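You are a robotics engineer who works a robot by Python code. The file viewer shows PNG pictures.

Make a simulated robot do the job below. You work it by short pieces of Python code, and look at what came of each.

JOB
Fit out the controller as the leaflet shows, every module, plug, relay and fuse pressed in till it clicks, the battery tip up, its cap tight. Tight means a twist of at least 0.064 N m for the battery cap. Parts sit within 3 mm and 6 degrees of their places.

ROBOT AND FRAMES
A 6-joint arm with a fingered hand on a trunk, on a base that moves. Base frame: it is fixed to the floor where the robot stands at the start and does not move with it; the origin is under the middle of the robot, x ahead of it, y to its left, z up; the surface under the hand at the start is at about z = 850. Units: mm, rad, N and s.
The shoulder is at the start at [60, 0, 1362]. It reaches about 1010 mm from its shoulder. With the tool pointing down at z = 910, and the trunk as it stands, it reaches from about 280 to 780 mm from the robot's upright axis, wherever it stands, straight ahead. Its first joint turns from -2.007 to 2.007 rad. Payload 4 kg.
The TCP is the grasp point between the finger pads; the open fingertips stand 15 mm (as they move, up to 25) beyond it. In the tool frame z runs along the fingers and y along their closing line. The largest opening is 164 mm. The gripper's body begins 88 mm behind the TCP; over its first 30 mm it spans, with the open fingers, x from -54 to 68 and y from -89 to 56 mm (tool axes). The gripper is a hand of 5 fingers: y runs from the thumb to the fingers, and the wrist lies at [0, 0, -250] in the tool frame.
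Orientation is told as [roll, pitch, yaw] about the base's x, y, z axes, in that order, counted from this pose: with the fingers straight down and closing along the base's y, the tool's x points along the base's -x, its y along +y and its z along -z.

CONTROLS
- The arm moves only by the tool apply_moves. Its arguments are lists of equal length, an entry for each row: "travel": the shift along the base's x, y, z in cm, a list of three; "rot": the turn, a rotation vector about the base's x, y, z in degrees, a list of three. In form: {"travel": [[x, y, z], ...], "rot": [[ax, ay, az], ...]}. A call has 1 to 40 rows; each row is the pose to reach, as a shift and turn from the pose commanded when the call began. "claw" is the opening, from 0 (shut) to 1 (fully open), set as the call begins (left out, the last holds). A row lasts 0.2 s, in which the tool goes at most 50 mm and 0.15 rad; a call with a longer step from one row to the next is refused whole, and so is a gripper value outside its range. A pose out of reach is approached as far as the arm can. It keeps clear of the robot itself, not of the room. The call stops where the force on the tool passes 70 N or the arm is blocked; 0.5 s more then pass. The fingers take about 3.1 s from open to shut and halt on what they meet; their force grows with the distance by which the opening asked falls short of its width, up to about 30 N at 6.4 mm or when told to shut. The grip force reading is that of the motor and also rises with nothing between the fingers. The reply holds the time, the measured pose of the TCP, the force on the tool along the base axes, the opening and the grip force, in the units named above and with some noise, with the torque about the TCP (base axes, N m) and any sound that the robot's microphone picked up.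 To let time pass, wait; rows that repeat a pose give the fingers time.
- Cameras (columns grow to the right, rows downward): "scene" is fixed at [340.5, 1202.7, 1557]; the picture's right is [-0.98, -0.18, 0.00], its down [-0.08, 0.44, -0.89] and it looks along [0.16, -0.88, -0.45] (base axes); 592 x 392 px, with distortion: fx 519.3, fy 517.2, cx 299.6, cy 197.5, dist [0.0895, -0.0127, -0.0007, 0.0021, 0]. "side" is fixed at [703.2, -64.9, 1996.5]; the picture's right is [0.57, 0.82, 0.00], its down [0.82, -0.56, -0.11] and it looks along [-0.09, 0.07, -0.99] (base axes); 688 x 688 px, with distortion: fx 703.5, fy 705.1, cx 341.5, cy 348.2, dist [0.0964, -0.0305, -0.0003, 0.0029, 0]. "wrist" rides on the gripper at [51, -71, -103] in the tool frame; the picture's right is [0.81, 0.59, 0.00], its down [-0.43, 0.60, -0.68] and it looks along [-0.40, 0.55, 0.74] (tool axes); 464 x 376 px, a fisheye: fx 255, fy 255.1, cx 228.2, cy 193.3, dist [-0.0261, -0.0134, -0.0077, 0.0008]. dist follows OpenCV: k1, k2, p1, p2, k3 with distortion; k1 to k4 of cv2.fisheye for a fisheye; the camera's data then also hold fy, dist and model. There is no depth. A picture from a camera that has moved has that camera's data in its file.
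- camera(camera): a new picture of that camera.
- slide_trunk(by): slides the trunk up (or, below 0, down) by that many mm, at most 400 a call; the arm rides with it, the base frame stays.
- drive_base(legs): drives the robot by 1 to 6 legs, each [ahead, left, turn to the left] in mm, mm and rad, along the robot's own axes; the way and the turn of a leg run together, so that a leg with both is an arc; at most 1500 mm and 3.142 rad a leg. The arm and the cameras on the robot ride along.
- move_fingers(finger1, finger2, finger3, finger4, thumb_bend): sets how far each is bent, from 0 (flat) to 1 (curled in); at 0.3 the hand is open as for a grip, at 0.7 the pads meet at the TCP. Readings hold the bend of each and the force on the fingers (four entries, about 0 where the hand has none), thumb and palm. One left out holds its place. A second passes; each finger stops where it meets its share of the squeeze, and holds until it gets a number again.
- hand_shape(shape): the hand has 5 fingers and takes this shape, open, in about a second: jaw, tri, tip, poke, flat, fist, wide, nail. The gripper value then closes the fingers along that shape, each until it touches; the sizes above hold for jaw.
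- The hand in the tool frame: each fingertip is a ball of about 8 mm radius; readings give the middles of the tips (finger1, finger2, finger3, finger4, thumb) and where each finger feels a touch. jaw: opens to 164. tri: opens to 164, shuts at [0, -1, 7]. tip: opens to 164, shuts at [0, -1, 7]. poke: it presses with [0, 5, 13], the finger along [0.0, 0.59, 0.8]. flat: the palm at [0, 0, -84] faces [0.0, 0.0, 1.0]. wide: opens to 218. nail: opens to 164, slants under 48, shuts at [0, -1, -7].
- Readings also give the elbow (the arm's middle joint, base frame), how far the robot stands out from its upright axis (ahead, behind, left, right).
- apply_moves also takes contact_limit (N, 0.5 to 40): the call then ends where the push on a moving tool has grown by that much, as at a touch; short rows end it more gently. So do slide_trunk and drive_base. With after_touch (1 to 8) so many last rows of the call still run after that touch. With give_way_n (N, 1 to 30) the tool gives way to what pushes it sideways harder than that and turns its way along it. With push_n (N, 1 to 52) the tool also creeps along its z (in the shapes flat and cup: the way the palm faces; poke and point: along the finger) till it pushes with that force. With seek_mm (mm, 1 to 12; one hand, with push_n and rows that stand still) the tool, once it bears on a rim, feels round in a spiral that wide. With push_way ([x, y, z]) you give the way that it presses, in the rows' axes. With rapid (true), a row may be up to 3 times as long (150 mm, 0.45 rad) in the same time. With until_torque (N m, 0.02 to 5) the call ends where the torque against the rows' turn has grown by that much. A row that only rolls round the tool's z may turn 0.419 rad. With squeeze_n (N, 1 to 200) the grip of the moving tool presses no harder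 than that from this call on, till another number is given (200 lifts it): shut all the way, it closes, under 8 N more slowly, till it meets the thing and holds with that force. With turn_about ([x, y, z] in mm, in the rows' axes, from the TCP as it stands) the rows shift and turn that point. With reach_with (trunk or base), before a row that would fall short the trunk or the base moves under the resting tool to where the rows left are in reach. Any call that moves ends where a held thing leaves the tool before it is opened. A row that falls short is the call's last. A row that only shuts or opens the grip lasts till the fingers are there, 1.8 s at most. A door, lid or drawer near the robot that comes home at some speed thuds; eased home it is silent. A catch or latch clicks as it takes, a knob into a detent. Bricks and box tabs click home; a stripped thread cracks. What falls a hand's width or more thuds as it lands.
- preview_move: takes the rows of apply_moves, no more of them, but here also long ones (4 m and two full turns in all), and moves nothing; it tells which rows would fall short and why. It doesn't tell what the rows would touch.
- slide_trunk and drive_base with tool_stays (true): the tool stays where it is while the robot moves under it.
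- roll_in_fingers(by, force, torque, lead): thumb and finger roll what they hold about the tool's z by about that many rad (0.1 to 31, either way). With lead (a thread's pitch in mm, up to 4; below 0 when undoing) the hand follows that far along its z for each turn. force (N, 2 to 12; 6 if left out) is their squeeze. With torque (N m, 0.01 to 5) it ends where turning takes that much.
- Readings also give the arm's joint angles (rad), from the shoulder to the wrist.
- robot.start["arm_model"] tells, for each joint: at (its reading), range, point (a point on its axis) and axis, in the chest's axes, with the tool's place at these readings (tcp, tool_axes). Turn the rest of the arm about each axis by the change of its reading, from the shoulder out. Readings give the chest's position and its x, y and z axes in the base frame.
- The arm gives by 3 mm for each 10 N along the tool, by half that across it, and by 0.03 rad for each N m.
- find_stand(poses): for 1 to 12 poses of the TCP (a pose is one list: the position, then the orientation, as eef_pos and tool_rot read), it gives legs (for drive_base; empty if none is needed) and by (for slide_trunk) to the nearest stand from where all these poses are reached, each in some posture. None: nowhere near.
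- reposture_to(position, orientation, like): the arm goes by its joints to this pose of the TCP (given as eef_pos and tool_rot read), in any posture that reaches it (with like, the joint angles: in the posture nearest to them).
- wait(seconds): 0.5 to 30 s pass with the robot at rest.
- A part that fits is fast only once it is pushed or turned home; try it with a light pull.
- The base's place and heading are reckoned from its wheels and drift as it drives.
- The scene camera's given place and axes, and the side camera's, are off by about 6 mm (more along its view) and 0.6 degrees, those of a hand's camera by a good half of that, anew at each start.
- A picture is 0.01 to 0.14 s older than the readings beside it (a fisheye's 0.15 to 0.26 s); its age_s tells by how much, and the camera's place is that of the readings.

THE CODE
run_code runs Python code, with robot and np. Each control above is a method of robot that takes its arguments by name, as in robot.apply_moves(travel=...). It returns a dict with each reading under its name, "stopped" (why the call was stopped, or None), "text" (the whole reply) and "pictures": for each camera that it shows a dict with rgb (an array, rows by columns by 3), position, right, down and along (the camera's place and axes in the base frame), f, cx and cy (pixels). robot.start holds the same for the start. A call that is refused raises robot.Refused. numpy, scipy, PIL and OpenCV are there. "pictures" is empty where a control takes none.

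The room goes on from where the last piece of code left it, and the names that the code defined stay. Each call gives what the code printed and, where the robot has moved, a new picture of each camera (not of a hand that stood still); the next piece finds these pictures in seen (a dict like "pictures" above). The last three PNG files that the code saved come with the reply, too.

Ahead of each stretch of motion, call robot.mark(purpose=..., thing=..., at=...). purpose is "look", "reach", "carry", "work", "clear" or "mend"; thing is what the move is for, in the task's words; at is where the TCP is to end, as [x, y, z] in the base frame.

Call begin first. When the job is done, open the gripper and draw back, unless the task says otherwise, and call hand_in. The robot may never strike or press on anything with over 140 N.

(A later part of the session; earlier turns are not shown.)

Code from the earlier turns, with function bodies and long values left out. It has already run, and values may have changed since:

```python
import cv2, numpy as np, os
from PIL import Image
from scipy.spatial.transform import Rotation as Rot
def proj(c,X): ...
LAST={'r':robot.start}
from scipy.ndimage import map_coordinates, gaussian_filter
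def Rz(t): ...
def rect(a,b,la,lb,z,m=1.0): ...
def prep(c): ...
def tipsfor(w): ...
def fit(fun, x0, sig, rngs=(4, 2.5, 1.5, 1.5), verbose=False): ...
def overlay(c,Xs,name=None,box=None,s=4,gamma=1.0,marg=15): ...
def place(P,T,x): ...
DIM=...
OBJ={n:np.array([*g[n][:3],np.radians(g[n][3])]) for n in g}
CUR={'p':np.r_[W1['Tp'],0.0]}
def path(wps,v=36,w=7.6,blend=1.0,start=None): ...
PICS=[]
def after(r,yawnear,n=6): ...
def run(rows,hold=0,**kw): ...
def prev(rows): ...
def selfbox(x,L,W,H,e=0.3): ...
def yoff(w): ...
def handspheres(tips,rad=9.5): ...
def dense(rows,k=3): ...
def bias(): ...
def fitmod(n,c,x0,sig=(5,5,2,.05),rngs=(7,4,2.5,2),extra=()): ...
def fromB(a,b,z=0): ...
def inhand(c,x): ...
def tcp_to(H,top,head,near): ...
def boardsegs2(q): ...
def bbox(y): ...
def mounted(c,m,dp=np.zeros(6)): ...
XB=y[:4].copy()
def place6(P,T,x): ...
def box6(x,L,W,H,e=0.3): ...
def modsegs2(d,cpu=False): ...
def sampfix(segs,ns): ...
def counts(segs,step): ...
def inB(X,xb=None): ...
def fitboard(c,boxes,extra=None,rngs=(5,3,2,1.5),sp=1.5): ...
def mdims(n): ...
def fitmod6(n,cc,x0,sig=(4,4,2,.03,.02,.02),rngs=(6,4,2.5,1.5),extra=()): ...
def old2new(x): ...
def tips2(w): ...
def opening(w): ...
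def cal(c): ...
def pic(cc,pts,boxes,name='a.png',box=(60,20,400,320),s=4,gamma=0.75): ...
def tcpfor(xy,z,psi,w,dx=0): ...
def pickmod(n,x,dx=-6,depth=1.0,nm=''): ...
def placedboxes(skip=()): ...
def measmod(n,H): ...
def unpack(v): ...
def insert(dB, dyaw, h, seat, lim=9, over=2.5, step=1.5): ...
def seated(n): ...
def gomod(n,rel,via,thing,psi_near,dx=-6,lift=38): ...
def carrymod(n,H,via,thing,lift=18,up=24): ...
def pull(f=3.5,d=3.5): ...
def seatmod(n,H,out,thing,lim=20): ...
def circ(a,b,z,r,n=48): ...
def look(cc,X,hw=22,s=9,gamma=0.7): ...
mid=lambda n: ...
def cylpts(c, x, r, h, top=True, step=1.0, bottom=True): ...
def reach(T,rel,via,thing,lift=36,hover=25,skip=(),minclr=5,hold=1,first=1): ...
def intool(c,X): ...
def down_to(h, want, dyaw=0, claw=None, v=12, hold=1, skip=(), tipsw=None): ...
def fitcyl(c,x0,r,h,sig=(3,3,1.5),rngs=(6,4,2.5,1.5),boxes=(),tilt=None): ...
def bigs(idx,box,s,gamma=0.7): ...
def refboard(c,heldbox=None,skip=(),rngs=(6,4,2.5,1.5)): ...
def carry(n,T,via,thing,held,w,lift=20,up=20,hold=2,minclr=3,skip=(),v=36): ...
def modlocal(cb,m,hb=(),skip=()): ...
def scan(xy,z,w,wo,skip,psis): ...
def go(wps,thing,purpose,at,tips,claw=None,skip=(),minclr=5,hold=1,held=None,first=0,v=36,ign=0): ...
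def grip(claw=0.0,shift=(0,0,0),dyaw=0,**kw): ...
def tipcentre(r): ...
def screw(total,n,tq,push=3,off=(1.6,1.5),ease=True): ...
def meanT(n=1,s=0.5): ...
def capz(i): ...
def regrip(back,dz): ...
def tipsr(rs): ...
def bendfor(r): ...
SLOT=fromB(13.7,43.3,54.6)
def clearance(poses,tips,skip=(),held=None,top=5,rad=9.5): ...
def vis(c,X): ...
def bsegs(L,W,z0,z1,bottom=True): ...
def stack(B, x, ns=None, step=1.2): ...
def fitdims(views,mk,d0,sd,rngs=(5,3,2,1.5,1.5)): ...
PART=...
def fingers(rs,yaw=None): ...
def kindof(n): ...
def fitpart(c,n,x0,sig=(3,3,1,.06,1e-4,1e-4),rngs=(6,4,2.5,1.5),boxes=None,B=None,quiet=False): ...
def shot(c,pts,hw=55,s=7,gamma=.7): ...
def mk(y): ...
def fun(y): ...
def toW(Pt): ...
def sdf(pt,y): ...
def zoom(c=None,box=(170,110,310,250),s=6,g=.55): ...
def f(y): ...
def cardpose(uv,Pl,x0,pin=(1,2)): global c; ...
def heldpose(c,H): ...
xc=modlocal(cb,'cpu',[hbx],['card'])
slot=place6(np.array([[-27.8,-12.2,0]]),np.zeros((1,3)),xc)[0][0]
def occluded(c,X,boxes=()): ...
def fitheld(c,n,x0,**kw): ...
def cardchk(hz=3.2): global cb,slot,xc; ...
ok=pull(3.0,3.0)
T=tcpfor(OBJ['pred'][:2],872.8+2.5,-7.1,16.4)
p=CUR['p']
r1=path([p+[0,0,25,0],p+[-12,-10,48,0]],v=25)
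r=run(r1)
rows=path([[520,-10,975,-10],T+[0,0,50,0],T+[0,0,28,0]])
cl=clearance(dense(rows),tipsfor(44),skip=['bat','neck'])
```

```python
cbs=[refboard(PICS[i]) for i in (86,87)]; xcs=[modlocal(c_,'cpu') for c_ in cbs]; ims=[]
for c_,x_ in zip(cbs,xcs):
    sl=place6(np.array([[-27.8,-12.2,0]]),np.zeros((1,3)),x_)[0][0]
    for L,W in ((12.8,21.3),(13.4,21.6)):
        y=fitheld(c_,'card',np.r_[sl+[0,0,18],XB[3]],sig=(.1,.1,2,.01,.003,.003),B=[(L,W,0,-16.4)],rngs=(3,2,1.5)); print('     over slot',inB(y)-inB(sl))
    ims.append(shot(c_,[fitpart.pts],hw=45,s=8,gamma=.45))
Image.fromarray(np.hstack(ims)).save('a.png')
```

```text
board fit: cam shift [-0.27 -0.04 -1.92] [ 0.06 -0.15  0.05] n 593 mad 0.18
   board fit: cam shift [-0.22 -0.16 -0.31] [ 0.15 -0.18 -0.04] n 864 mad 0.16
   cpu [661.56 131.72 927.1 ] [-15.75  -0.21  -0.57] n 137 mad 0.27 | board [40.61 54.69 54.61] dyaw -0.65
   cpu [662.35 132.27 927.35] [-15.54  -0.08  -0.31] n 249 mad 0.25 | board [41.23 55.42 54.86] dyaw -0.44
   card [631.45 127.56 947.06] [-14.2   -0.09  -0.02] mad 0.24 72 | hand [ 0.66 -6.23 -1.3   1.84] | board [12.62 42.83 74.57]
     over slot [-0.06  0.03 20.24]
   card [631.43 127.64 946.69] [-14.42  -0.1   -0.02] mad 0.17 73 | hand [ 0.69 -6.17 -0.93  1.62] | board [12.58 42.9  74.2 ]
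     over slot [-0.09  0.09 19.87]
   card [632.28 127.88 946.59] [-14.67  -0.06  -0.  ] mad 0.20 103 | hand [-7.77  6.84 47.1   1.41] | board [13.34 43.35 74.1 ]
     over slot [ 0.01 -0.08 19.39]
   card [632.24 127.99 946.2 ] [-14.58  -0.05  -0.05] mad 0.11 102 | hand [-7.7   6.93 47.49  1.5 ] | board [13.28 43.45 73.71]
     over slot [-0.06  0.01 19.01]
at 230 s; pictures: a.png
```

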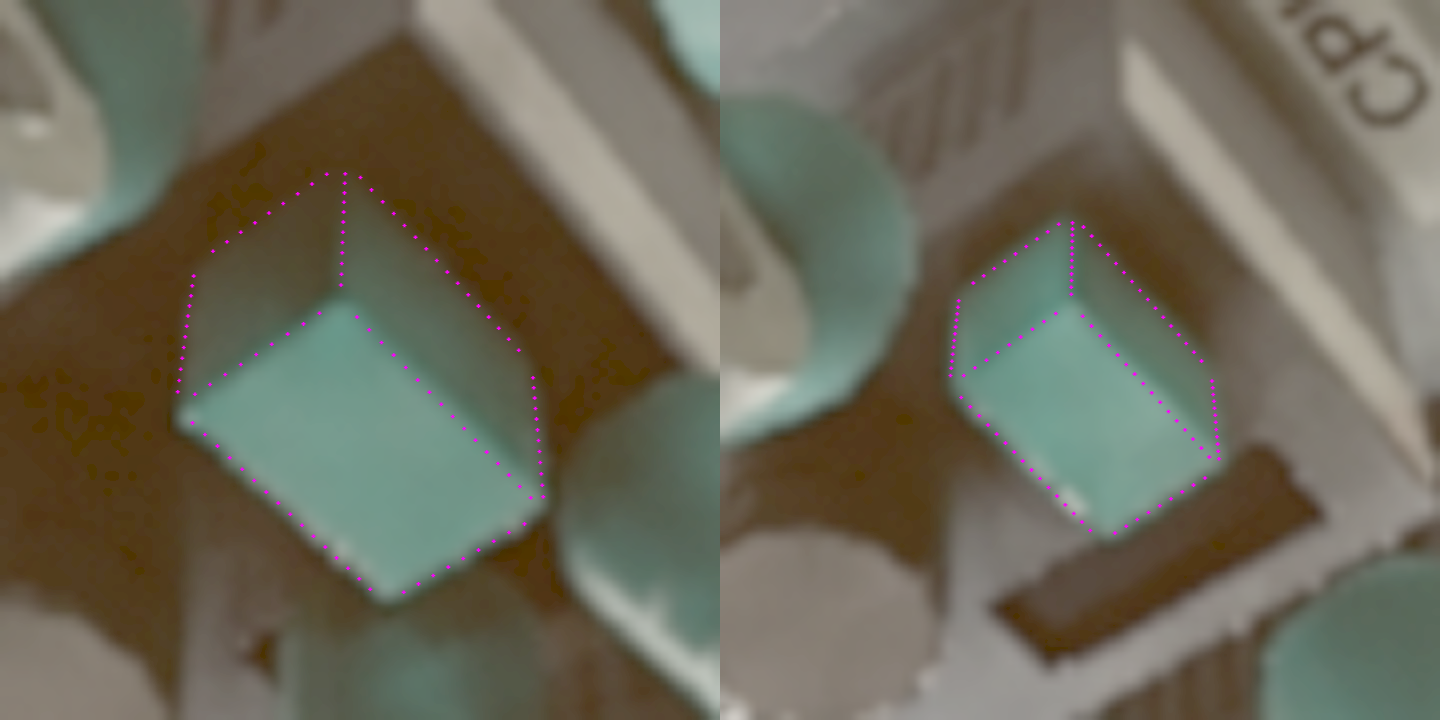

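```python
robot.mark(purpose='reach',thing='red plug',at=[float(v) for v in T[:3]])
r=run(rows,hold=2,claw=40/164,squeeze_n=20); print(r['shape'],r['fingertips'])
cb=cal(CUR['c']); y=fitpart(cb,'pred',OBJ['pred'],sig=(3,3,.5,.06,1e-4,1e-4)); Image.fromarray(shot(cb,[fitpart.pts],hw=60,s=7)).save('a.png')
```

```text
t 233.2 pos [448.0, -95.6, 903.1] rot [-0.23  0.11 -7.56] F [0.7, -0.6, 0.6] T [0.0, -0.01, 0.02] w 40.9 gf 0.1 ff [0.0, 0.0, 0.1, 0.0, 0.1, 0.0] stopped None
   > mean force: [-0.04, -0.16, -0.11]
   > joints allow a turn about the tool's z of: [5.236, -0.698]
   cam-derived [448.1  -96.5  904.14  -7.58] tilt [0.03 0.09] pic 88
tri [[112.4, -36.5, -10.4], [16.6, 23.0, 6.1], [-16.9, 22.5, 6.9], [-111.5, -36.1, -10.5], [-0.5, -27.9, 6.7]]
   pred [451.   -99.1  873.72] [-7.48  0.   -0.  ] mad 0.11 110 | hand [-3.26 -2.2  30.41  0.1 ] | board [-102.56 -223.01    1.23]
at 233 s; pictures: scene, wrist, side, a.png
```

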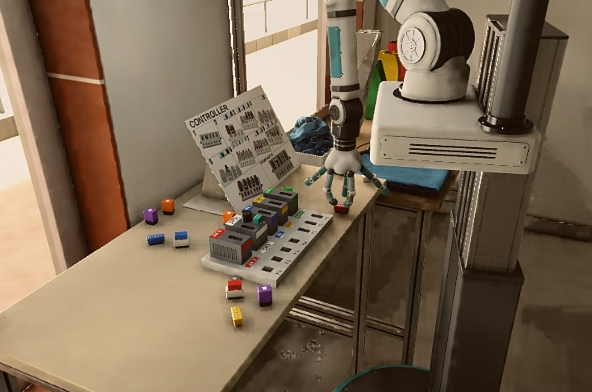

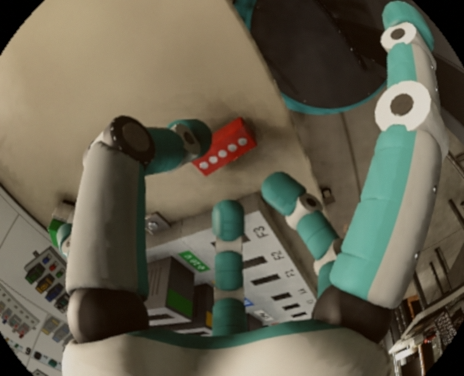

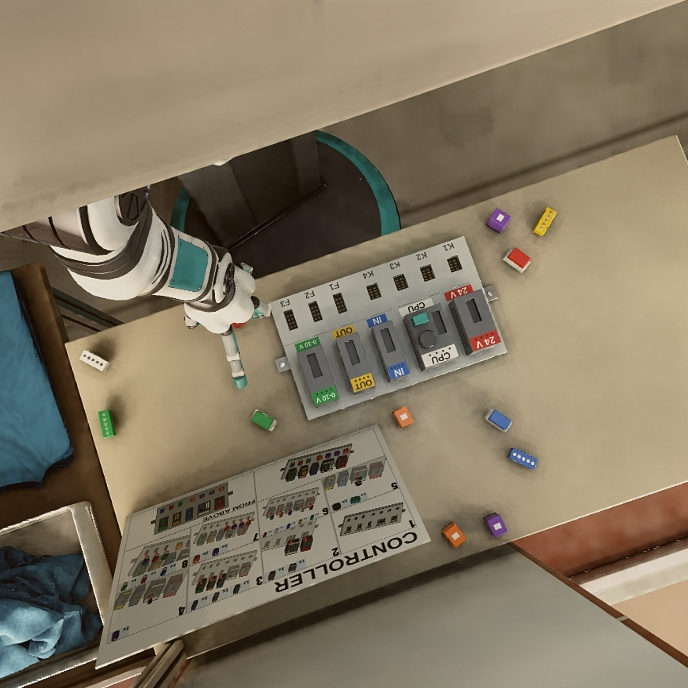

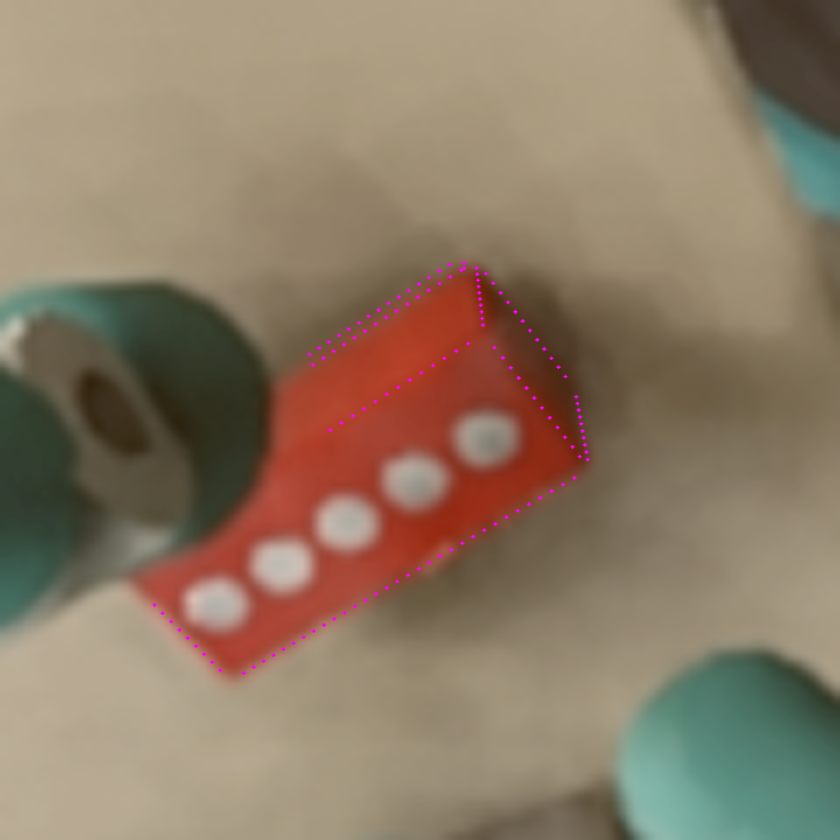

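```python
EX={'screw':[7.5,2.3,0.3]}
def screwsegs(pitch,rad,z):
    a=np.linspace(0,2*np.pi,11); return [((k*pitch+rad*np.cos(t0),rad*np.sin(t0),z),(k*pitch+rad*np.cos(t1),rad*np.sin(t1),z)) for k in range(-2,3) for t0,t1 in zip(a[:-1],a[1:])]
def stack(B,x,ns=None,step=1.2):
    S=sum([bsegs(*b[:4]) for b in B],[])
    for b in B:
        if len(b)>4: S+=screwsegs(*b[4][1:]) if b[4][0]=='screw' else rect(0,0,*b[4][1:],0.6)
    ns=ns or counts(S,step); P,T=sampfix(S,ns); X,T=place6(P,T,x)
    R=Rot.from_rotvec([x[4],x[5],0]).as_matrix()@Rz(x[3])
    bx=[(x[:3]+R[:,2]*(b[2]+b[3])/2,R,np.array([b[0]/2-.15,b[1]/2-.15,(b[2]-b[3])/2-.05])) for b in B]
    return X,T,bx,ns
y2,i2=fitdims([(cal(PICS[i]),n) for n,i in (('pred',26),('pred',25),('pred',88))],lambda d:[(d[0],d[1],0,-d[2],('screw',d[3],d[4],d[5]))],[40.7,16.6,14.6,7.3,2.4,0.3],[1,1,1,.4,.4,.7],rngs=(5,3,2,1.5,1.5))
Image.fromarray(i2).save('a.png')
```

```text
pred [ 450.07 -101.81  871.64] -7.0
pred [ 449.85 -100.26  872.97] -7.1
pred [ 450.24 -104.75  873.97] -6.1
dims [40.85 16.57 14.58  7.48  2.72  0.91] sd [0.17 0.1  0.23 0.04 0.04 0.1 ] mad 0.12
at 233 s; pictures: a.png
```

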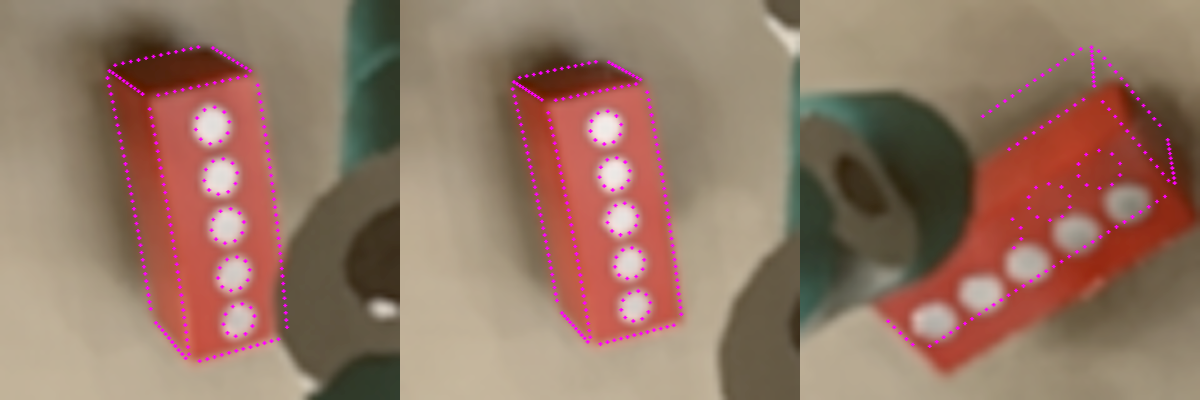

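```python
PLUG0=[(40.7,16.6,0,-14.6)]
def fitdims(views,mk,d0,sd,rngs=(2.5,1.5,1.5),B0=None,sz=1):
    n=len(views); ns=stack(mk(d0),np.zeros(6))[3]
    def fun(y):
        out=[]
        for k,(c,nm) in enumerate(views):
            X,T,bx,_=stack(mk(y[4*n:]),np.r_[y[4*k:4*k+4],0,0],ns); out.append((c,X,T,bx+placedboxes([nm])))
        return out
    x0=np.concatenate([np.r_[fitpart(c,nm,OBJ[nm],sig=(3,3,.1,.06,1e-4,1e-4),B=B0,quiet=True)[:4]] for c,nm in views]+[d0]); y=fit(fun,x0,[3,3,sz,.05]*n+list(sd),rngs=rngs)
    for k,(c,nm) in enumerate(views): print(nm,y[4*k:4*k+3],'%.1f'%np.degrees(y[4*k+3]),inhand(c,y[4*k:4*k+4]))
    print('dims',y[4*n:],'sd',fit.sd[4*n:],'mad %.2f'%fit.mad)
    ims=[]
    for (c,X,T,bx) in fun(y):
        u=proj(c,X).mean(0); ims.append(overlay(c,[X[~occluded(c,X,bx)]],None,box=(int(max(0,u[0]-40)),int(max(0,u[1]-40)),int(max(0,u[0]-40))+80,int(max(0,u[1]-40))+80),s=5,gamma=.7))
    return y,np.hstack(ims)
y2,i2=fitdims([(cal(PICS[i]),n) for n,i in (('pred',26),('pred',25),('pred',88))],lambda d:[(d[0],d[1],0,-d[2],('screw',d[3],d[4],d[5]))],[40.7,16.6,14.6,7.5,2.7,0.5],[1,1,1,.4,.4,.7],B0=PLUG0)
Image.fromarray(i2).save('a.png')
cb=refboard(PICS[88]); fitpart(cb,'pred',OBJ['pred'],sig=(3,3,.1,.06,1e-4,1e-4),B=PLUG0)
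for i in (25,26): print(PICS[i]['position'])
```

```text
pred [ 450.09 -101.8   871.62] -7.0 [92.13 20.62 45.18 75.87]
pred [ 449.86 -100.25  872.94] -7.1 [94.84 20.22 67.42 75.39]
pred [ 450.24 -104.76  873.99] -6.1 [-3.26 -7.91 30.14  1.49]
dims [40.86 16.57 14.58  7.48  2.72  0.92] sd [0.17 0.1  0.23 0.04 0.04 0.1 ] mad 0.12
   board fit: cam shift [ 1.26 -2.46 -2.04] [0.12 0.18 0.05] n 372 mad 0.18
   pred [ 451.62 -102.07  872.76] [-7.42  0.    0.  ] mad 0.07 95 | hand [-2.8  -2.85 29.31  0.11] | board [-101.18 -225.72    0.27]
[ 365.4 -156.1 1043.3]
[ 364.5 -154.7 1019.6]
at 233 s; pictures: a.png
```

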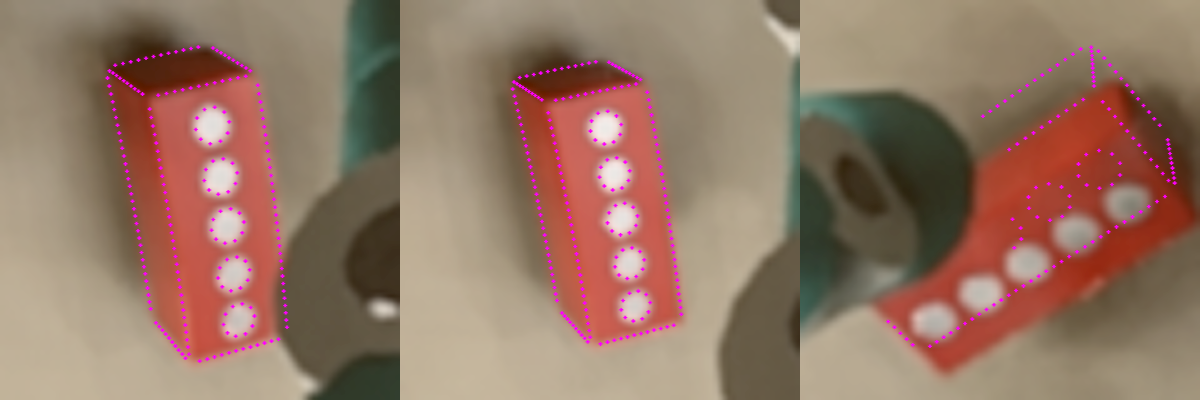

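```python
PART['plug']=[(40.8,16.6,0,-14.6,('screw',7.5,2.7,0.8))]
def edgescore(c,X,T,cap=45):
    g=prep(c); uv=proj(c,X); t=proj(c,X+T*0.3)-uv; t/=np.linalg.norm(t,axis=1)[:,None]+1e-9; n=np.c_[-t[:,1],t[:,0]]
    a=uv+n*0.9; b=uv-n*0.9
    G=np.stack([map_coordinates(k,[a[:,1],a[:,0]],order=1,mode='nearest')-map_coordinates(k,[b[:,1],b[:,0]],order=1,mode='nearest') for k in g],1)
    return np.minimum(np.linalg.norm(G,axis=1),cap).mean()
def coarse(c,n,x0,span=6,step=0.75,yaws=(0,),B=None):
    B=B or PART[kindof(n)]; best=(-1,None)
    for dy in yaws:
        x=np.r_[x0[:3],x0[3]+np.radians(dy),0,0]; X,T,bx,_=stack(B,x); m=~occluded(c,X,bx+placedboxes([n])); X=X[m]; T=T[m]
        for u in np.arange(-span,span+.01,step):
            for v in np.arange(-span,span+.01,step):
                s=edgescore(c,X+[u,v,0],T)
                if s>best[0]: best=(s,x+[u,v,0,0,0,0])
    return best[1]
def findpart(c,n,x0=None,sz=0.1,yaws=(-3,0,3),span=6,B=None):
    x=coarse(c,n,OBJ[n] if x0 is None else x0,span=span,yaws=yaws,B=B); return fitpart(c,n,x,sig=(2,2,sz,.05,1e-4,1e-4),rngs=(2.5,1.5,1.5),B=B)
y=findpart(cb,'pred'); y=findpart(cb,'pred',sz=3); Image.fromarray(shot(cb,[fitpart.pts],hw=50,s=7)).save('a.png')
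```

```text
pred [ 451.77 -102.04  872.75] [-7.46 -0.    0.  ] mad 0.10 140 | hand [-2.94 -2.79 29.32  0.07] | board [-101.05 -225.64    0.26]
   pred [ 452.05 -101.71  872.08] [-7.42 -0.    0.  ] mad 0.10 140 | hand [-3.18 -2.43 29.99  0.11] | board [-100.87 -225.25   -0.41]
at 233 s; pictures: a.png
```

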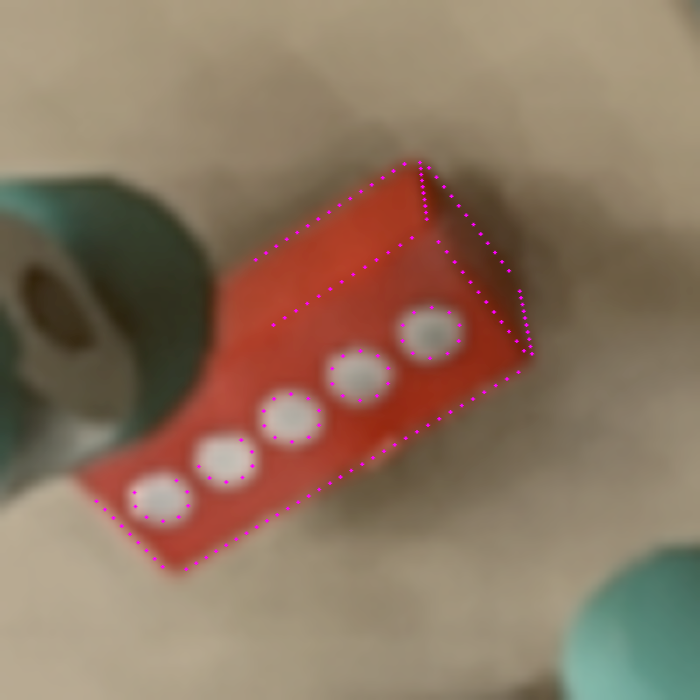

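```python
OBJ['pred']=np.r_[451.8,-102,872.7,np.radians(-7.45)]
r=down_to([-3.1,-2.6,29.7],[0,yoff(16.2),2.3],dyaw=0.1,claw=31,v=9,hold=1)
c=cal(CUR['c']); y=findpart(c,'pred',heldpose(c,np.r_[0,-1.7,2.3,0]),sz=2,span=3,yaws=(0,)); h=inhand(c,y)
if abs(h[0])<2.5 and abs(h[1]+1.7)<2 and -0.5<h[2]<4.2:
    r=grip(0.0); c=cal(CUR['c']); y=fitheld(c,'pred',heldpose(c,h),sig=(2,2,1.5,.05,.03,.03),rngs=(3,2,1.5))
Image.fromarray(shot(c,[fitpart.pts],hw=60,s=7)).save('a.png')
```

```text
t 234.8 pos [449.6, -98.8, 877.0] rot [-0.11  0.11 -7.56] F [-0.6, -0.6, 0.3] T [0.0, 0.02, -0.03] w 29.5 gf 0.0 ff [0.1, 0.0, 0.0, 0.0, 0.1, 0.1] stopped None
   > joints allow a turn about the tool's z of: [5.236, -0.698]
   cam-derived [ 450.1  -100.44  876.92   -7.47] tilt [-0.06  0.02] pic 89
   pred [ 449.83 -101.95  873.32] [-6.28  0.    0.  ] mad 0.11 140 | hand [ 0.07 -1.53  3.6   1.18] | board [-102.95 -226.06    0.83]
t 236.1 pos [449.6, -98.8, 877.0] rot [-0.11  0.11 -7.56] F [-0.3, -0.2, -0.8] T [0.0, 0.0, 0.03] w 15.7 gf 20.0 ff [0.1, 9.6, 10.3, 0.0, 18.0, 0.0] stopped None
   > mean force: [0.36, -0.03, 0.3]
   > touch: [-, [7.5, 8.4, 6.7], [-6.9, 8.8, 7.5], -, [0.3, -7.7, 5.4]]
   > joints allow a turn about the tool's z of: [5.236, -0.698]
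   cam-derived [ 449.99 -100.43  876.91   -7.47] tilt [-0.05  0.03] pic 90
   tips [[105.9, -33.5, -5.8], [6.8, 11.9, 6.3], [-7.4, 11.6, 6.1], [-103.5, -33.7, -2.3], [0.6, -12.4, 4.8]] [0.12, 0.68, 0.68, 0.13, 0.66]
   pred [ 449.13 -101.98  876.29] [-7.27 -2.75  0.63] mad 0.23 98 | hand [ 0.65 -1.65  0.62  0.2 ] | board [-103.62 -226.28    3.8 ]
at 236 s; pictures: scene, wrist, side, a.png
```

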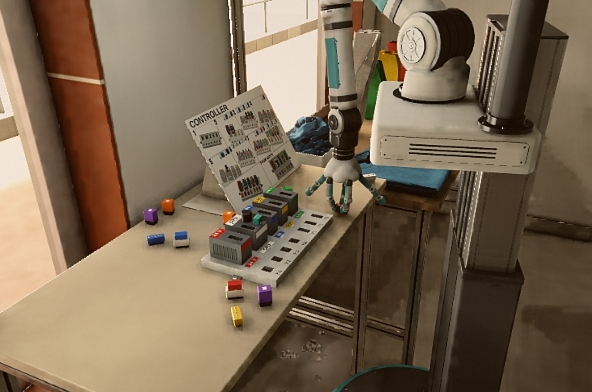

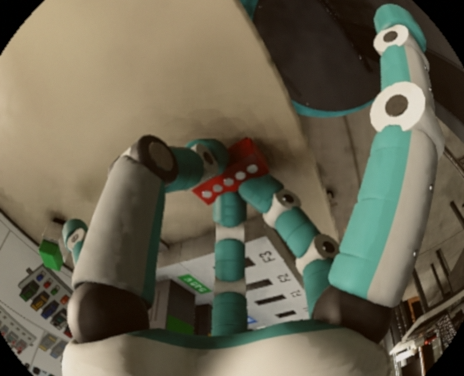

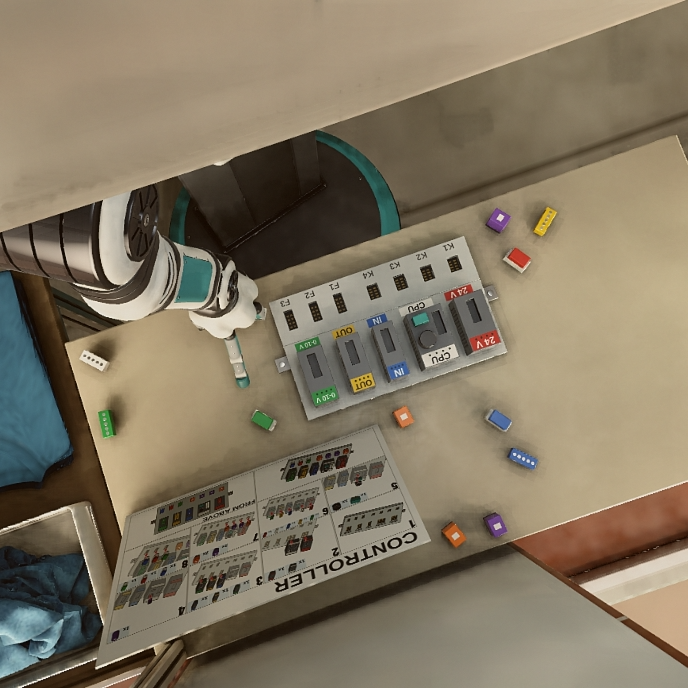

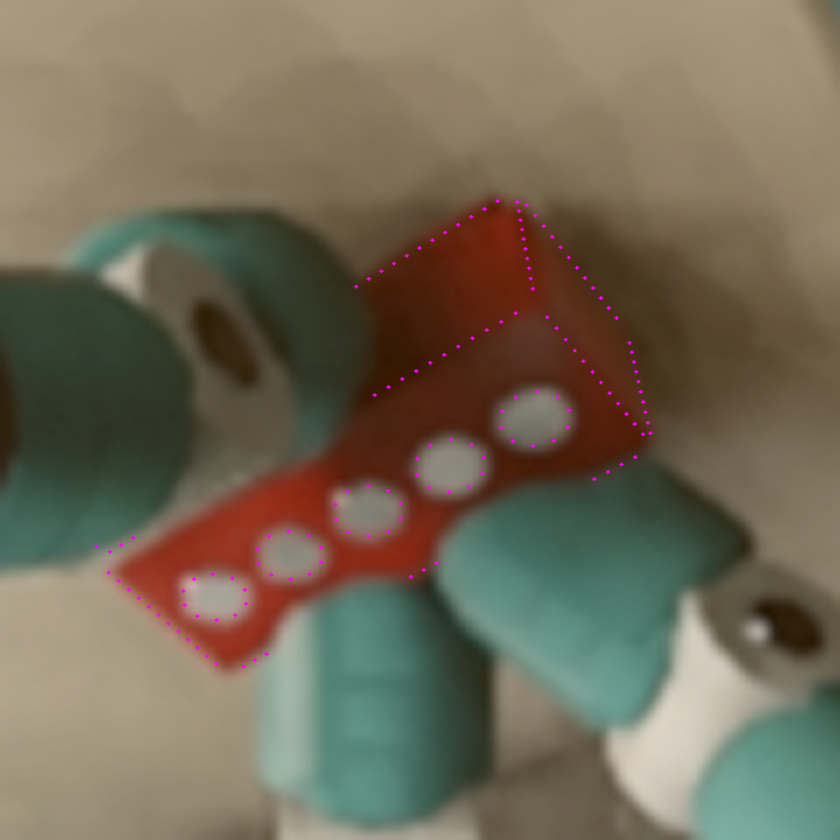

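```python
cb=refboard(CUR['c']); print(cb['Tp'])
cb0=refboard(PICS[89]); print(cb0['Tp']); y=findpart(cb0,'pred',heldpose(cb0,np.r_[0,-1.7,2.3,0]),sz=3,span=3,yaws=(0,))
for hz,sz in ((3.5,.02),(2.5,.02),(1.5,.02),(2.5,3)):
    x0=heldpose(c,np.r_[0.65-0.5*(hz-.6),-1.65+0.68*(hz-.6),hz,0]); y=fitheld(c,'pred',x0,sig=(2,2,sz,.05,.05,.03),rngs=(2,1.5,1.5)); print(fit.sd)
Image.fromarray(np.hstack([zoom(PICS[89],(180,125,285,220),7,.6),zoom(PICS[90],(180,125,285,220),7,.6)])).save('a.png')
```

```text
board fit: cam shift [ 2.16  0.7  -0.83] [ 0.16  0.19 -0.05] n 223 mad 0.19
[452.15 -99.73 876.09]
   board fit: cam shift [ 2.36  0.82 -1.12] [ 0.16  0.15 -0.04] n 256 mad 0.22
[452.46 -99.61 875.79]
   pred [ 452.28 -101.    872.01] [-6.43  0.    0.  ] mad 0.10 140 | hand [-0.01 -1.4   3.78  1.07] | board [-100.83 -224.51   -0.48]
   pred [ 450.78 -100.17  873.42] [-9.   -1.37 -1.76] mad 0.26 79 | hand [-0.75  0.36  3.5  -1.54] | board [-102.5  -224.1     0.93]
[0.06 0.08 0.02 0.01 0.02 0.01]
   pred [ 450.17 -100.81  874.42] [-8.28 -3.46 -0.82] mad 0.25 94 | hand [-0.23 -0.35  2.5  -0.81] | board [-102.92 -224.87    1.93]
[0.06 0.07 0.02 0.01 0.02 0.01]
   pred [ 449.61 -101.43  875.42] [-7.7  -3.55 -0.04] mad 0.19 95 | hand [ 0.25 -1.04  1.5  -0.24] | board [-103.3  -225.62    2.93]
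[0.05 0.07 0.02 0.01 0.01 0.01]
   pred [ 448.89 -102.25  876.7 ] [-7.06 -3.52  0.97] mad 0.20 102 | hand [ 0.86 -1.95  0.21  0.41] | board [-103.78 -226.6     4.22]
[0.39 0.44 0.7  0.01 0.01 0.01]
at 236 s; pictures: a.png
```

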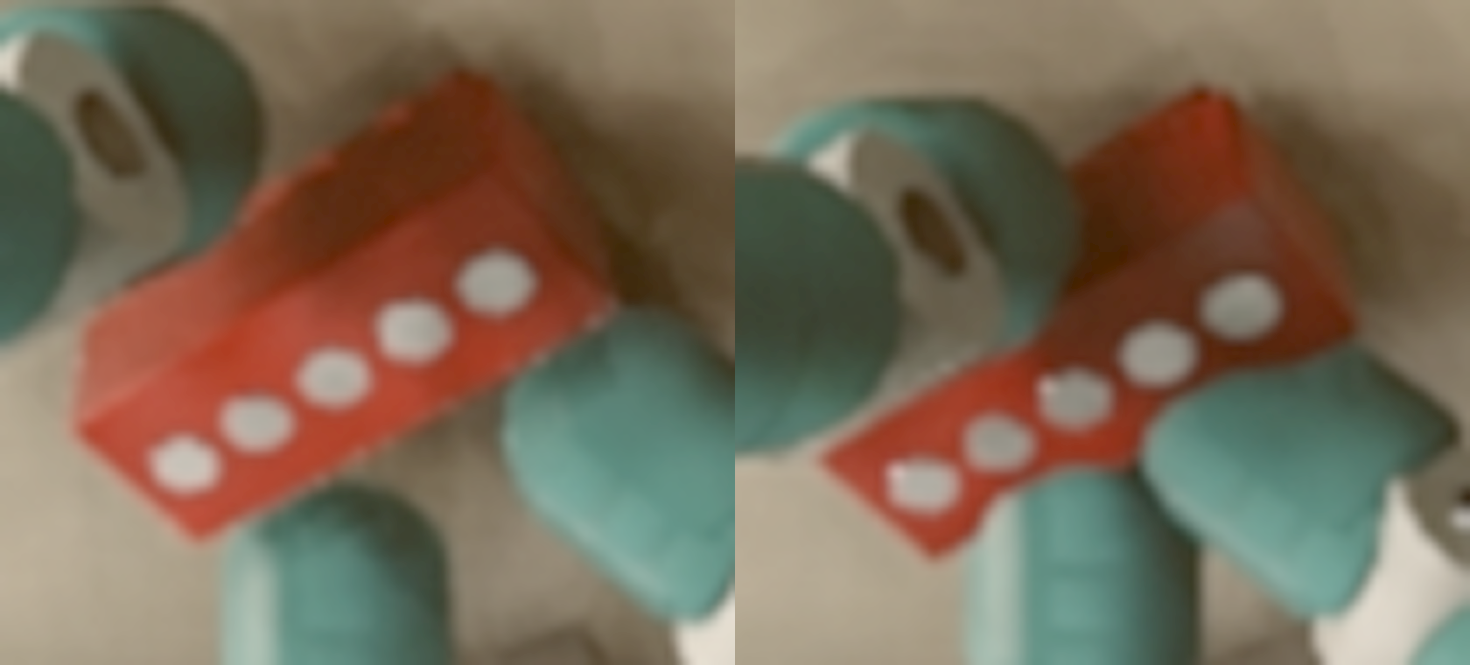

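```python
PS={'pred':('m24',0),'pwhite':('cpu',15.6),'pblue':('mIN',0),'pyel':('out',0),'pgreen':('v010',0)}
def pslot(n): m,b=PS[n]; return OBJ[m][:3]+Rz(XB[3])@np.array([-15.8,b,0])
H=np.array([0.1,-1.2,2.0,-0.4]); T=tcp_to(H,pslot('pred')+[0,0,22.6+5],np.degrees(XB[3]),-15)
heldP=(np.array([-20.4,-9.5,1]),np.array([20.4,8,25.5]))
r=carry('pred',T,[[500,20,965,-10],[600,190,985,-14]],'red plug',heldP,9,lift=30,up=22,skip=['bat','neck'])
def plugmeas(n,H,shotw=65,sz=1.0):
    global cb,xc,slot
    m,b=PS[n]; c=cal(CUR['c']); hbx=selfbox(heldpose(c,H),42,18,24,-1)
    cb=refboard(CUR['c'],hbx,skip=[n]); xc=modlocal(cb,m,[hbx],[n]); slot=pslot(n)
    s2=place6(np.array([[-15.8,b,0]]),np.zeros((1,3)),xc)[0][0]; print('   slot local-global',inB(s2)-inB(slot))
    x=coarse(cb,n,heldpose(cb,H),span=2.25)
    for s_ in (0.02,sz):
        y=fitheld(cb,n,x,sig=(2,2,s_,.05,.05,.03),rngs=(2.5,1.5,1.5)); foot=place6(np.array([[0,0,-22.6]]),np.zeros((1,3)),y)[0][0]
        print('      foot-slot',inB(foot)-inB(slot),'top-slot',inB(y)-inB(slot),'dyaw %.2f'%((np.degrees(y[3]-XB[3])+90)%180-90))
    S=rect(-15.8,b,36.2,12.7,0,0); Ps=place(*sampfix(S,counts(S,1.2)),OBJ[m])[0]
    return y,shot(cb,[fitpart.pts,Ps[~occluded(cb,Ps,fitpart.bx)]],hw=shotw,s=7,gamma=.6)
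y,im=plugmeas('pred',H,sz=3); Image.fromarray(im).save('a.png')
```

```text
[666.53 207.04 956.59 -14.7 ] 15 [('m24', (4.1, 'held', 41)), ('v010', (6.4, 'f4', 9)), ('cap', (14.9, 'f4', 27)), ('out', (25.6, 'f4', 16)), ('board', (25.9, 'held', 4))]
t 237.8 pos [497.8, 6.2, 957.9] rot [ 0.11  0.52 -9.91] F [0.3, -1.0, -0.2] T [-0.01, 0.01, 0.0] w 15.7 gf 19.7 ff [0.0, 11.3, 10.7, 0.0, 20.4, 0.0] stopped None
   > touch: [-, [7.9, 7.4, 7.7], [-6.2, 7.6, 8.1], -, [0.5, -8.3, 6.9]]
   > out of reach, approached as far as the arm can: row 6 (row 6: joint 3 at its end (1 is at the shoulder); short by 23.0 mm and 0.017 rad)
   > joints allow a turn about the tool's z of: [4.887, -1.396]
   cam-derived [495.17   6.93 958.31  -9.83] tilt [0.16 0.52] pic 91
   board fit: cam shift [ 1.96  0.23 -0.91] [0.01 0.12 0.14] n 702 mad 0.27
   m24 [682.05 202.03 926.89] [-15.64  -0.03  -0.09] n 161 mad 0.12 | board [ 42.07 127.91  54.4 ] dyaw -0.54
   slot local-global [ 0.57  0.56 -0.12]
   pred [497.14   6.92 955.41] [-9.76 -3.62  0.9 ] mad 0.19 118 | hand [-0.07 -0.23  1.99 -0.07] | board [ -85.63 -108.63   82.92]
      foot-slot [-111.3  -237.6     5.87] top-slot [-111.33 -236.13   28.42] dyaw 5.34
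   pred [496.64   6.33 956.39] [-8.88 -6.95  1.35] mad 0.20 126 | hand [ 0.33 -0.89  1.02  0.8 ] | board [ -85.96 -109.33   83.9 ]
      foot-slot [-111.46 -239.61    6.97] top-slot [-111.66 -236.83   29.4 ] dyaw 6.21
at 238 s; pictures: scene, wrist, side, a.png
```

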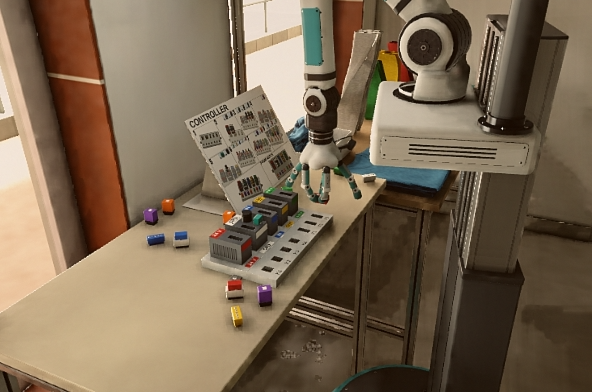

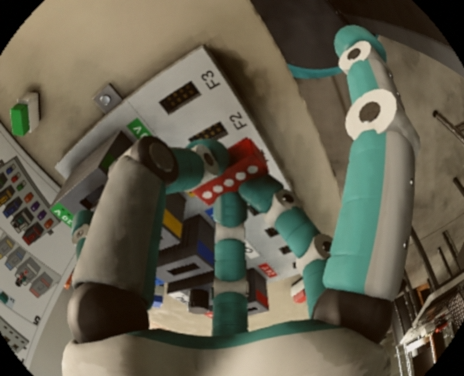

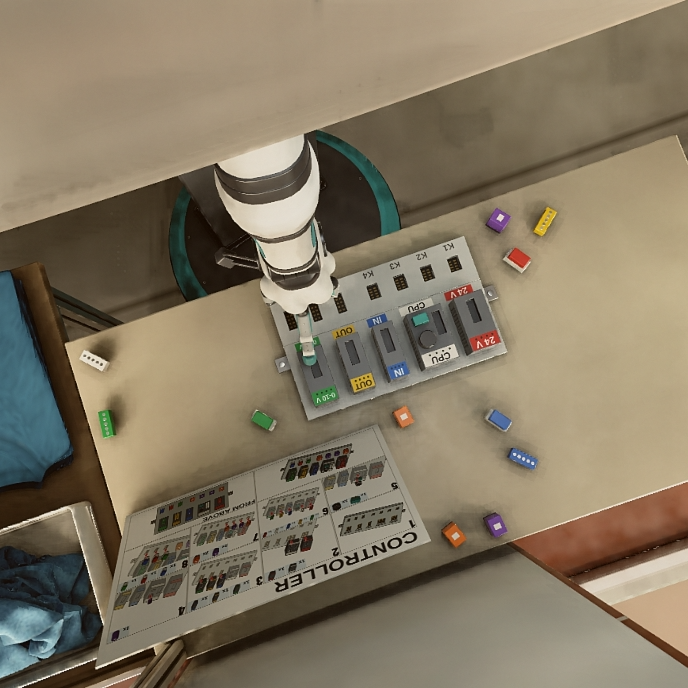

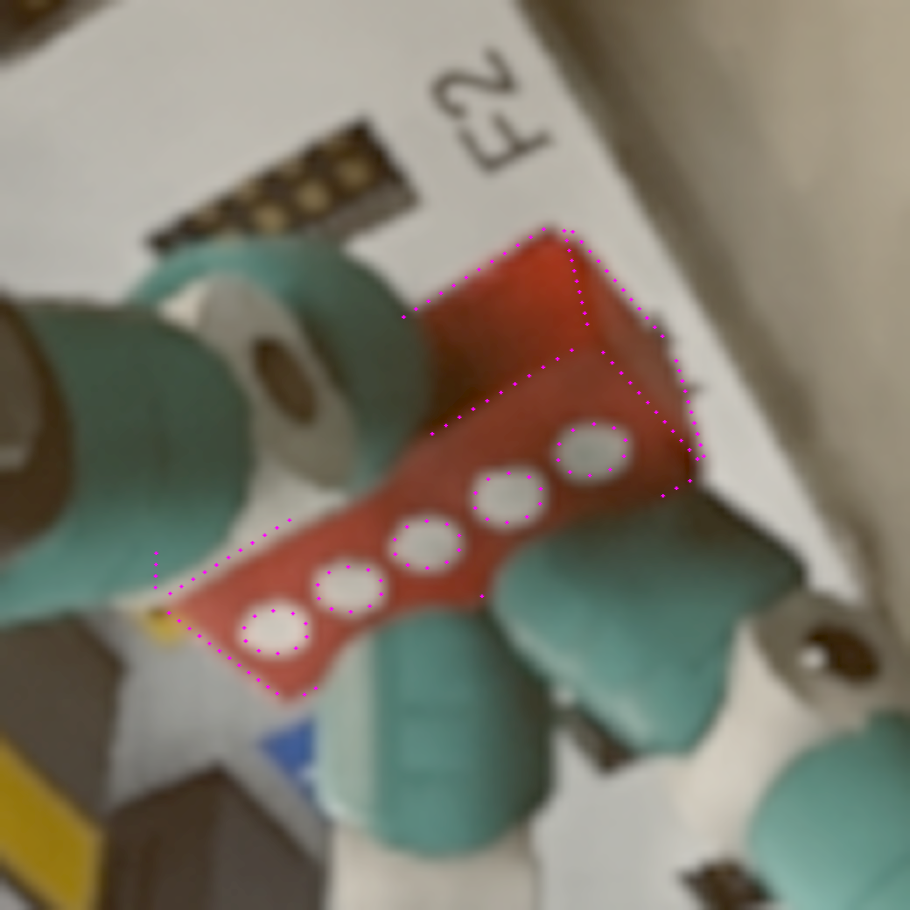

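```python
def run(rows,hold=0,check=True,**kw):
    rows=np.array(rows,float); rows=np.vstack([rows]+[rows[-1:]]*hold); d=rows-CUR['p']
    A=dict(travel=(d[:,:3]/10).tolist(),rot=[[0,0,float(a)] for a in d[:,3]])
    if check and np.abs(d[:,:3]).max()>15:
        t=robot.preview_move(**A)['text']
        if 'every row is in reach' not in t: raise Exception('PREVIEW: '+t)
    r=robot.apply_moves(**A,**kw)
    c=after(r,rows[-1,3])
    if r['stopped'] or 'out of reach' in r['text'] or any(k in kw for k in('push_n','give_way_n')): CUR['p']=CUR['m'].copy()
    else: CUR['p']=rows[-1].copy()
    return r
print(LAST['r']['text'])
CUR['p']=np.r_[(CUR['m'][:3]+np.array(LAST['r']['eef_pos']))/2,CUR['m'][3]]
Image.fromarray(np.hstack([zoom(PICS[90],(180,125,285,220),7,.6),zoom(PICS[91],(180,125,285,220),7,.6)])).save('a.png')
```

```text
t: 237.8
eef_pos: [497.8, 6.2, 957.9]
tool_rot: [0.002, 0.009, -0.173]
contact_force: [0.3, -1.0, -0.2]
ft_torque: [-0.01, 0.01, 0.0]
grip_width: 15.7
grasp_force: 19.7
shape: tri
bend: [0.27, 0.68, 0.68, 0.21, 0.66]
finger forces: [0.0, 11.3, 10.7, 0.0, 20.4, 0.0]
fingertips: [[90.1, -28.7, 5.0], [6.8, 11.8, 5.6], [-7.4, 11.6, 6.1], [-96.0, -30.9, 1.8], [-0.1, -13.9, 4.5]]
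touch: [-, [7.9, 7.4, 7.7], [-6.2, 7.6, 8.1], -, [0.5, -8.3, 6.9]]
joint angles: [0.377, 0.667, 0.0, 2.559, -0.007, -0.075, -1.768]
elbow: [494.5, 9.6, 1611.1]
out of reach, approached as far as the arm can: row 6 (row 6: joint 3 at its end (1 is at the shoulder); short by 23.0 mm and 0.017 rad)
joints allow a turn about the tool's z of: [4.887, -1.396]
trunk travel left (down, up): [-890.0, 100.0]
robot x, y, heading: [200.3, 101.6, -0.001]
stands out: [397.0, 340.0, 308.0, 308.0]
chest position: [203.3, 99.1, 1360.7]
chest axes: [[1.0, 0.0, -0.001], [0.0, 1.0, 0.0001], [0.001, -0.0001, 1.0]]
at 238 s; pictures: a.png
```

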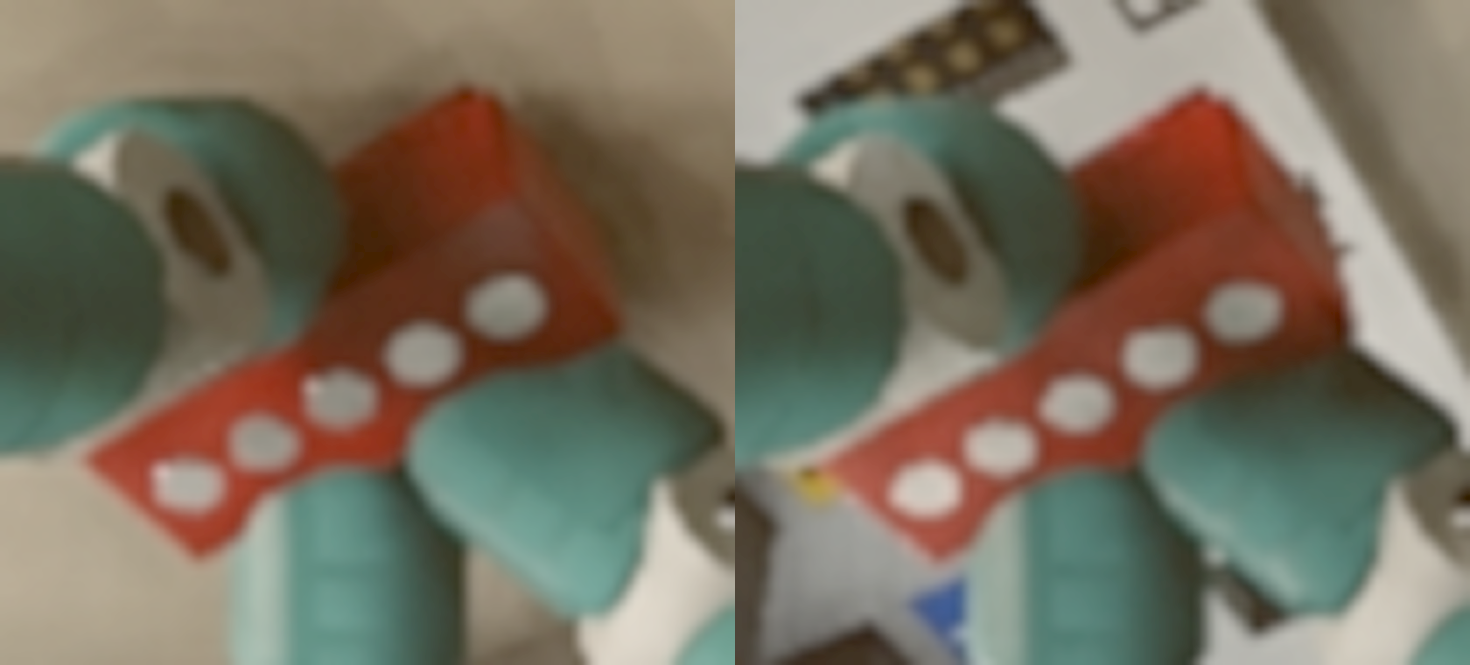

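```python
PLUGF=[(40.8,16.6,0,-14.6,('screw',7.5,2.7,0.8)),(35.7,12.2,-14.6,-22.6)]
def tilt_in_hand(c,y):
    R=Rot.from_rotvec([y[4],y[5],0]).as_matrix(); d=c['TR'].T@(R@[0,0,-1]); return np.degrees([np.arctan2(d[0],d[2]),np.arctan2(d[1],d[2])])
ims=[]
for i,H0 in ((89,[0,-1.5,3.7,1]),(90,[0.2,-1,1.7,0]),(91,[0.1,-.6,1.5,0])):
    c=cal(PICS[i])
    for B in (PART['plug'],PLUGF):
        y=fitheld(c,'pred',heldpose(c,np.array(H0)),sig=(2,2,3,.05,.1,.1),rngs=(2,1.5,1.5,1.2),B=B,boxes=[]); print('      down axis in hand (x,y)',tilt_in_hand(c,y),'sd',np.degrees(fit.sd[4:]))
    ims.append(overlay(c,[fitpart.pts],None,box=(185,125,280,215),s=6,gamma=.6))
Image.fromarray(np.hstack(ims)).save('a.png')
```

```text
pred [ 449.87 -101.91  873.26] [-6.29  0.1   0.02] mad 0.09 147 | hand [ 0.04 -1.49  3.66  1.18] | board [-102.92 -226.02    0.77]
      down axis in hand (x,y) [0.02 0.15] sd [0.45 0.49]
   pred [ 450.01 -101.76  873.  ] [-6.52  0.57 -0.27] mad 0.11 155 | hand [-0.09 -1.32  3.92  0.95] | board [-102.82 -225.83    0.51]
      down axis in hand (x,y) [-0.21  0.66] sd [0.45 0.47]
   pred [ 448.83 -102.31  876.81] [-6.92 -3.85  1.11] mad 0.21 101 | hand [ 0.9  -2.02  0.1   0.55] | board [-103.82 -226.67    4.32]
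      down axis in hand (x,y) [ 0.57 -3.91] sd [0.83 0.64]
   pred [ 449.58 -101.39  875.54] [-7.66  1.12 -0.4 ] mad 0.14 100 | hand [ 0.28 -1.01  1.38 -0.19] | board [-103.34 -225.59    3.05]
      down axis in hand (x,y) [-0.28  1.21] sd [0.5  0.47]
   pred [494.72   6.2  957.27] [-8.87 -7.56  1.31] mad 0.18 123 | hand [ 0.31 -0.79  1.04  0.96] | board [ -87.78 -109.95   84.78]
      down axis in hand (x,y) [-0.54 -7.74] sd [0.5  0.31]
   pred [495.2    6.72 956.41] [-10.08   0.75  -0.26] mad 0.15 122 | hand [-0.08 -0.2   1.9  -0.26] | board [ -87.45 -109.33   83.92]
      down axis in hand (x,y) [-0.67  0.71] sd [0.27 0.31]
at 238 s; pictures: a.png
```

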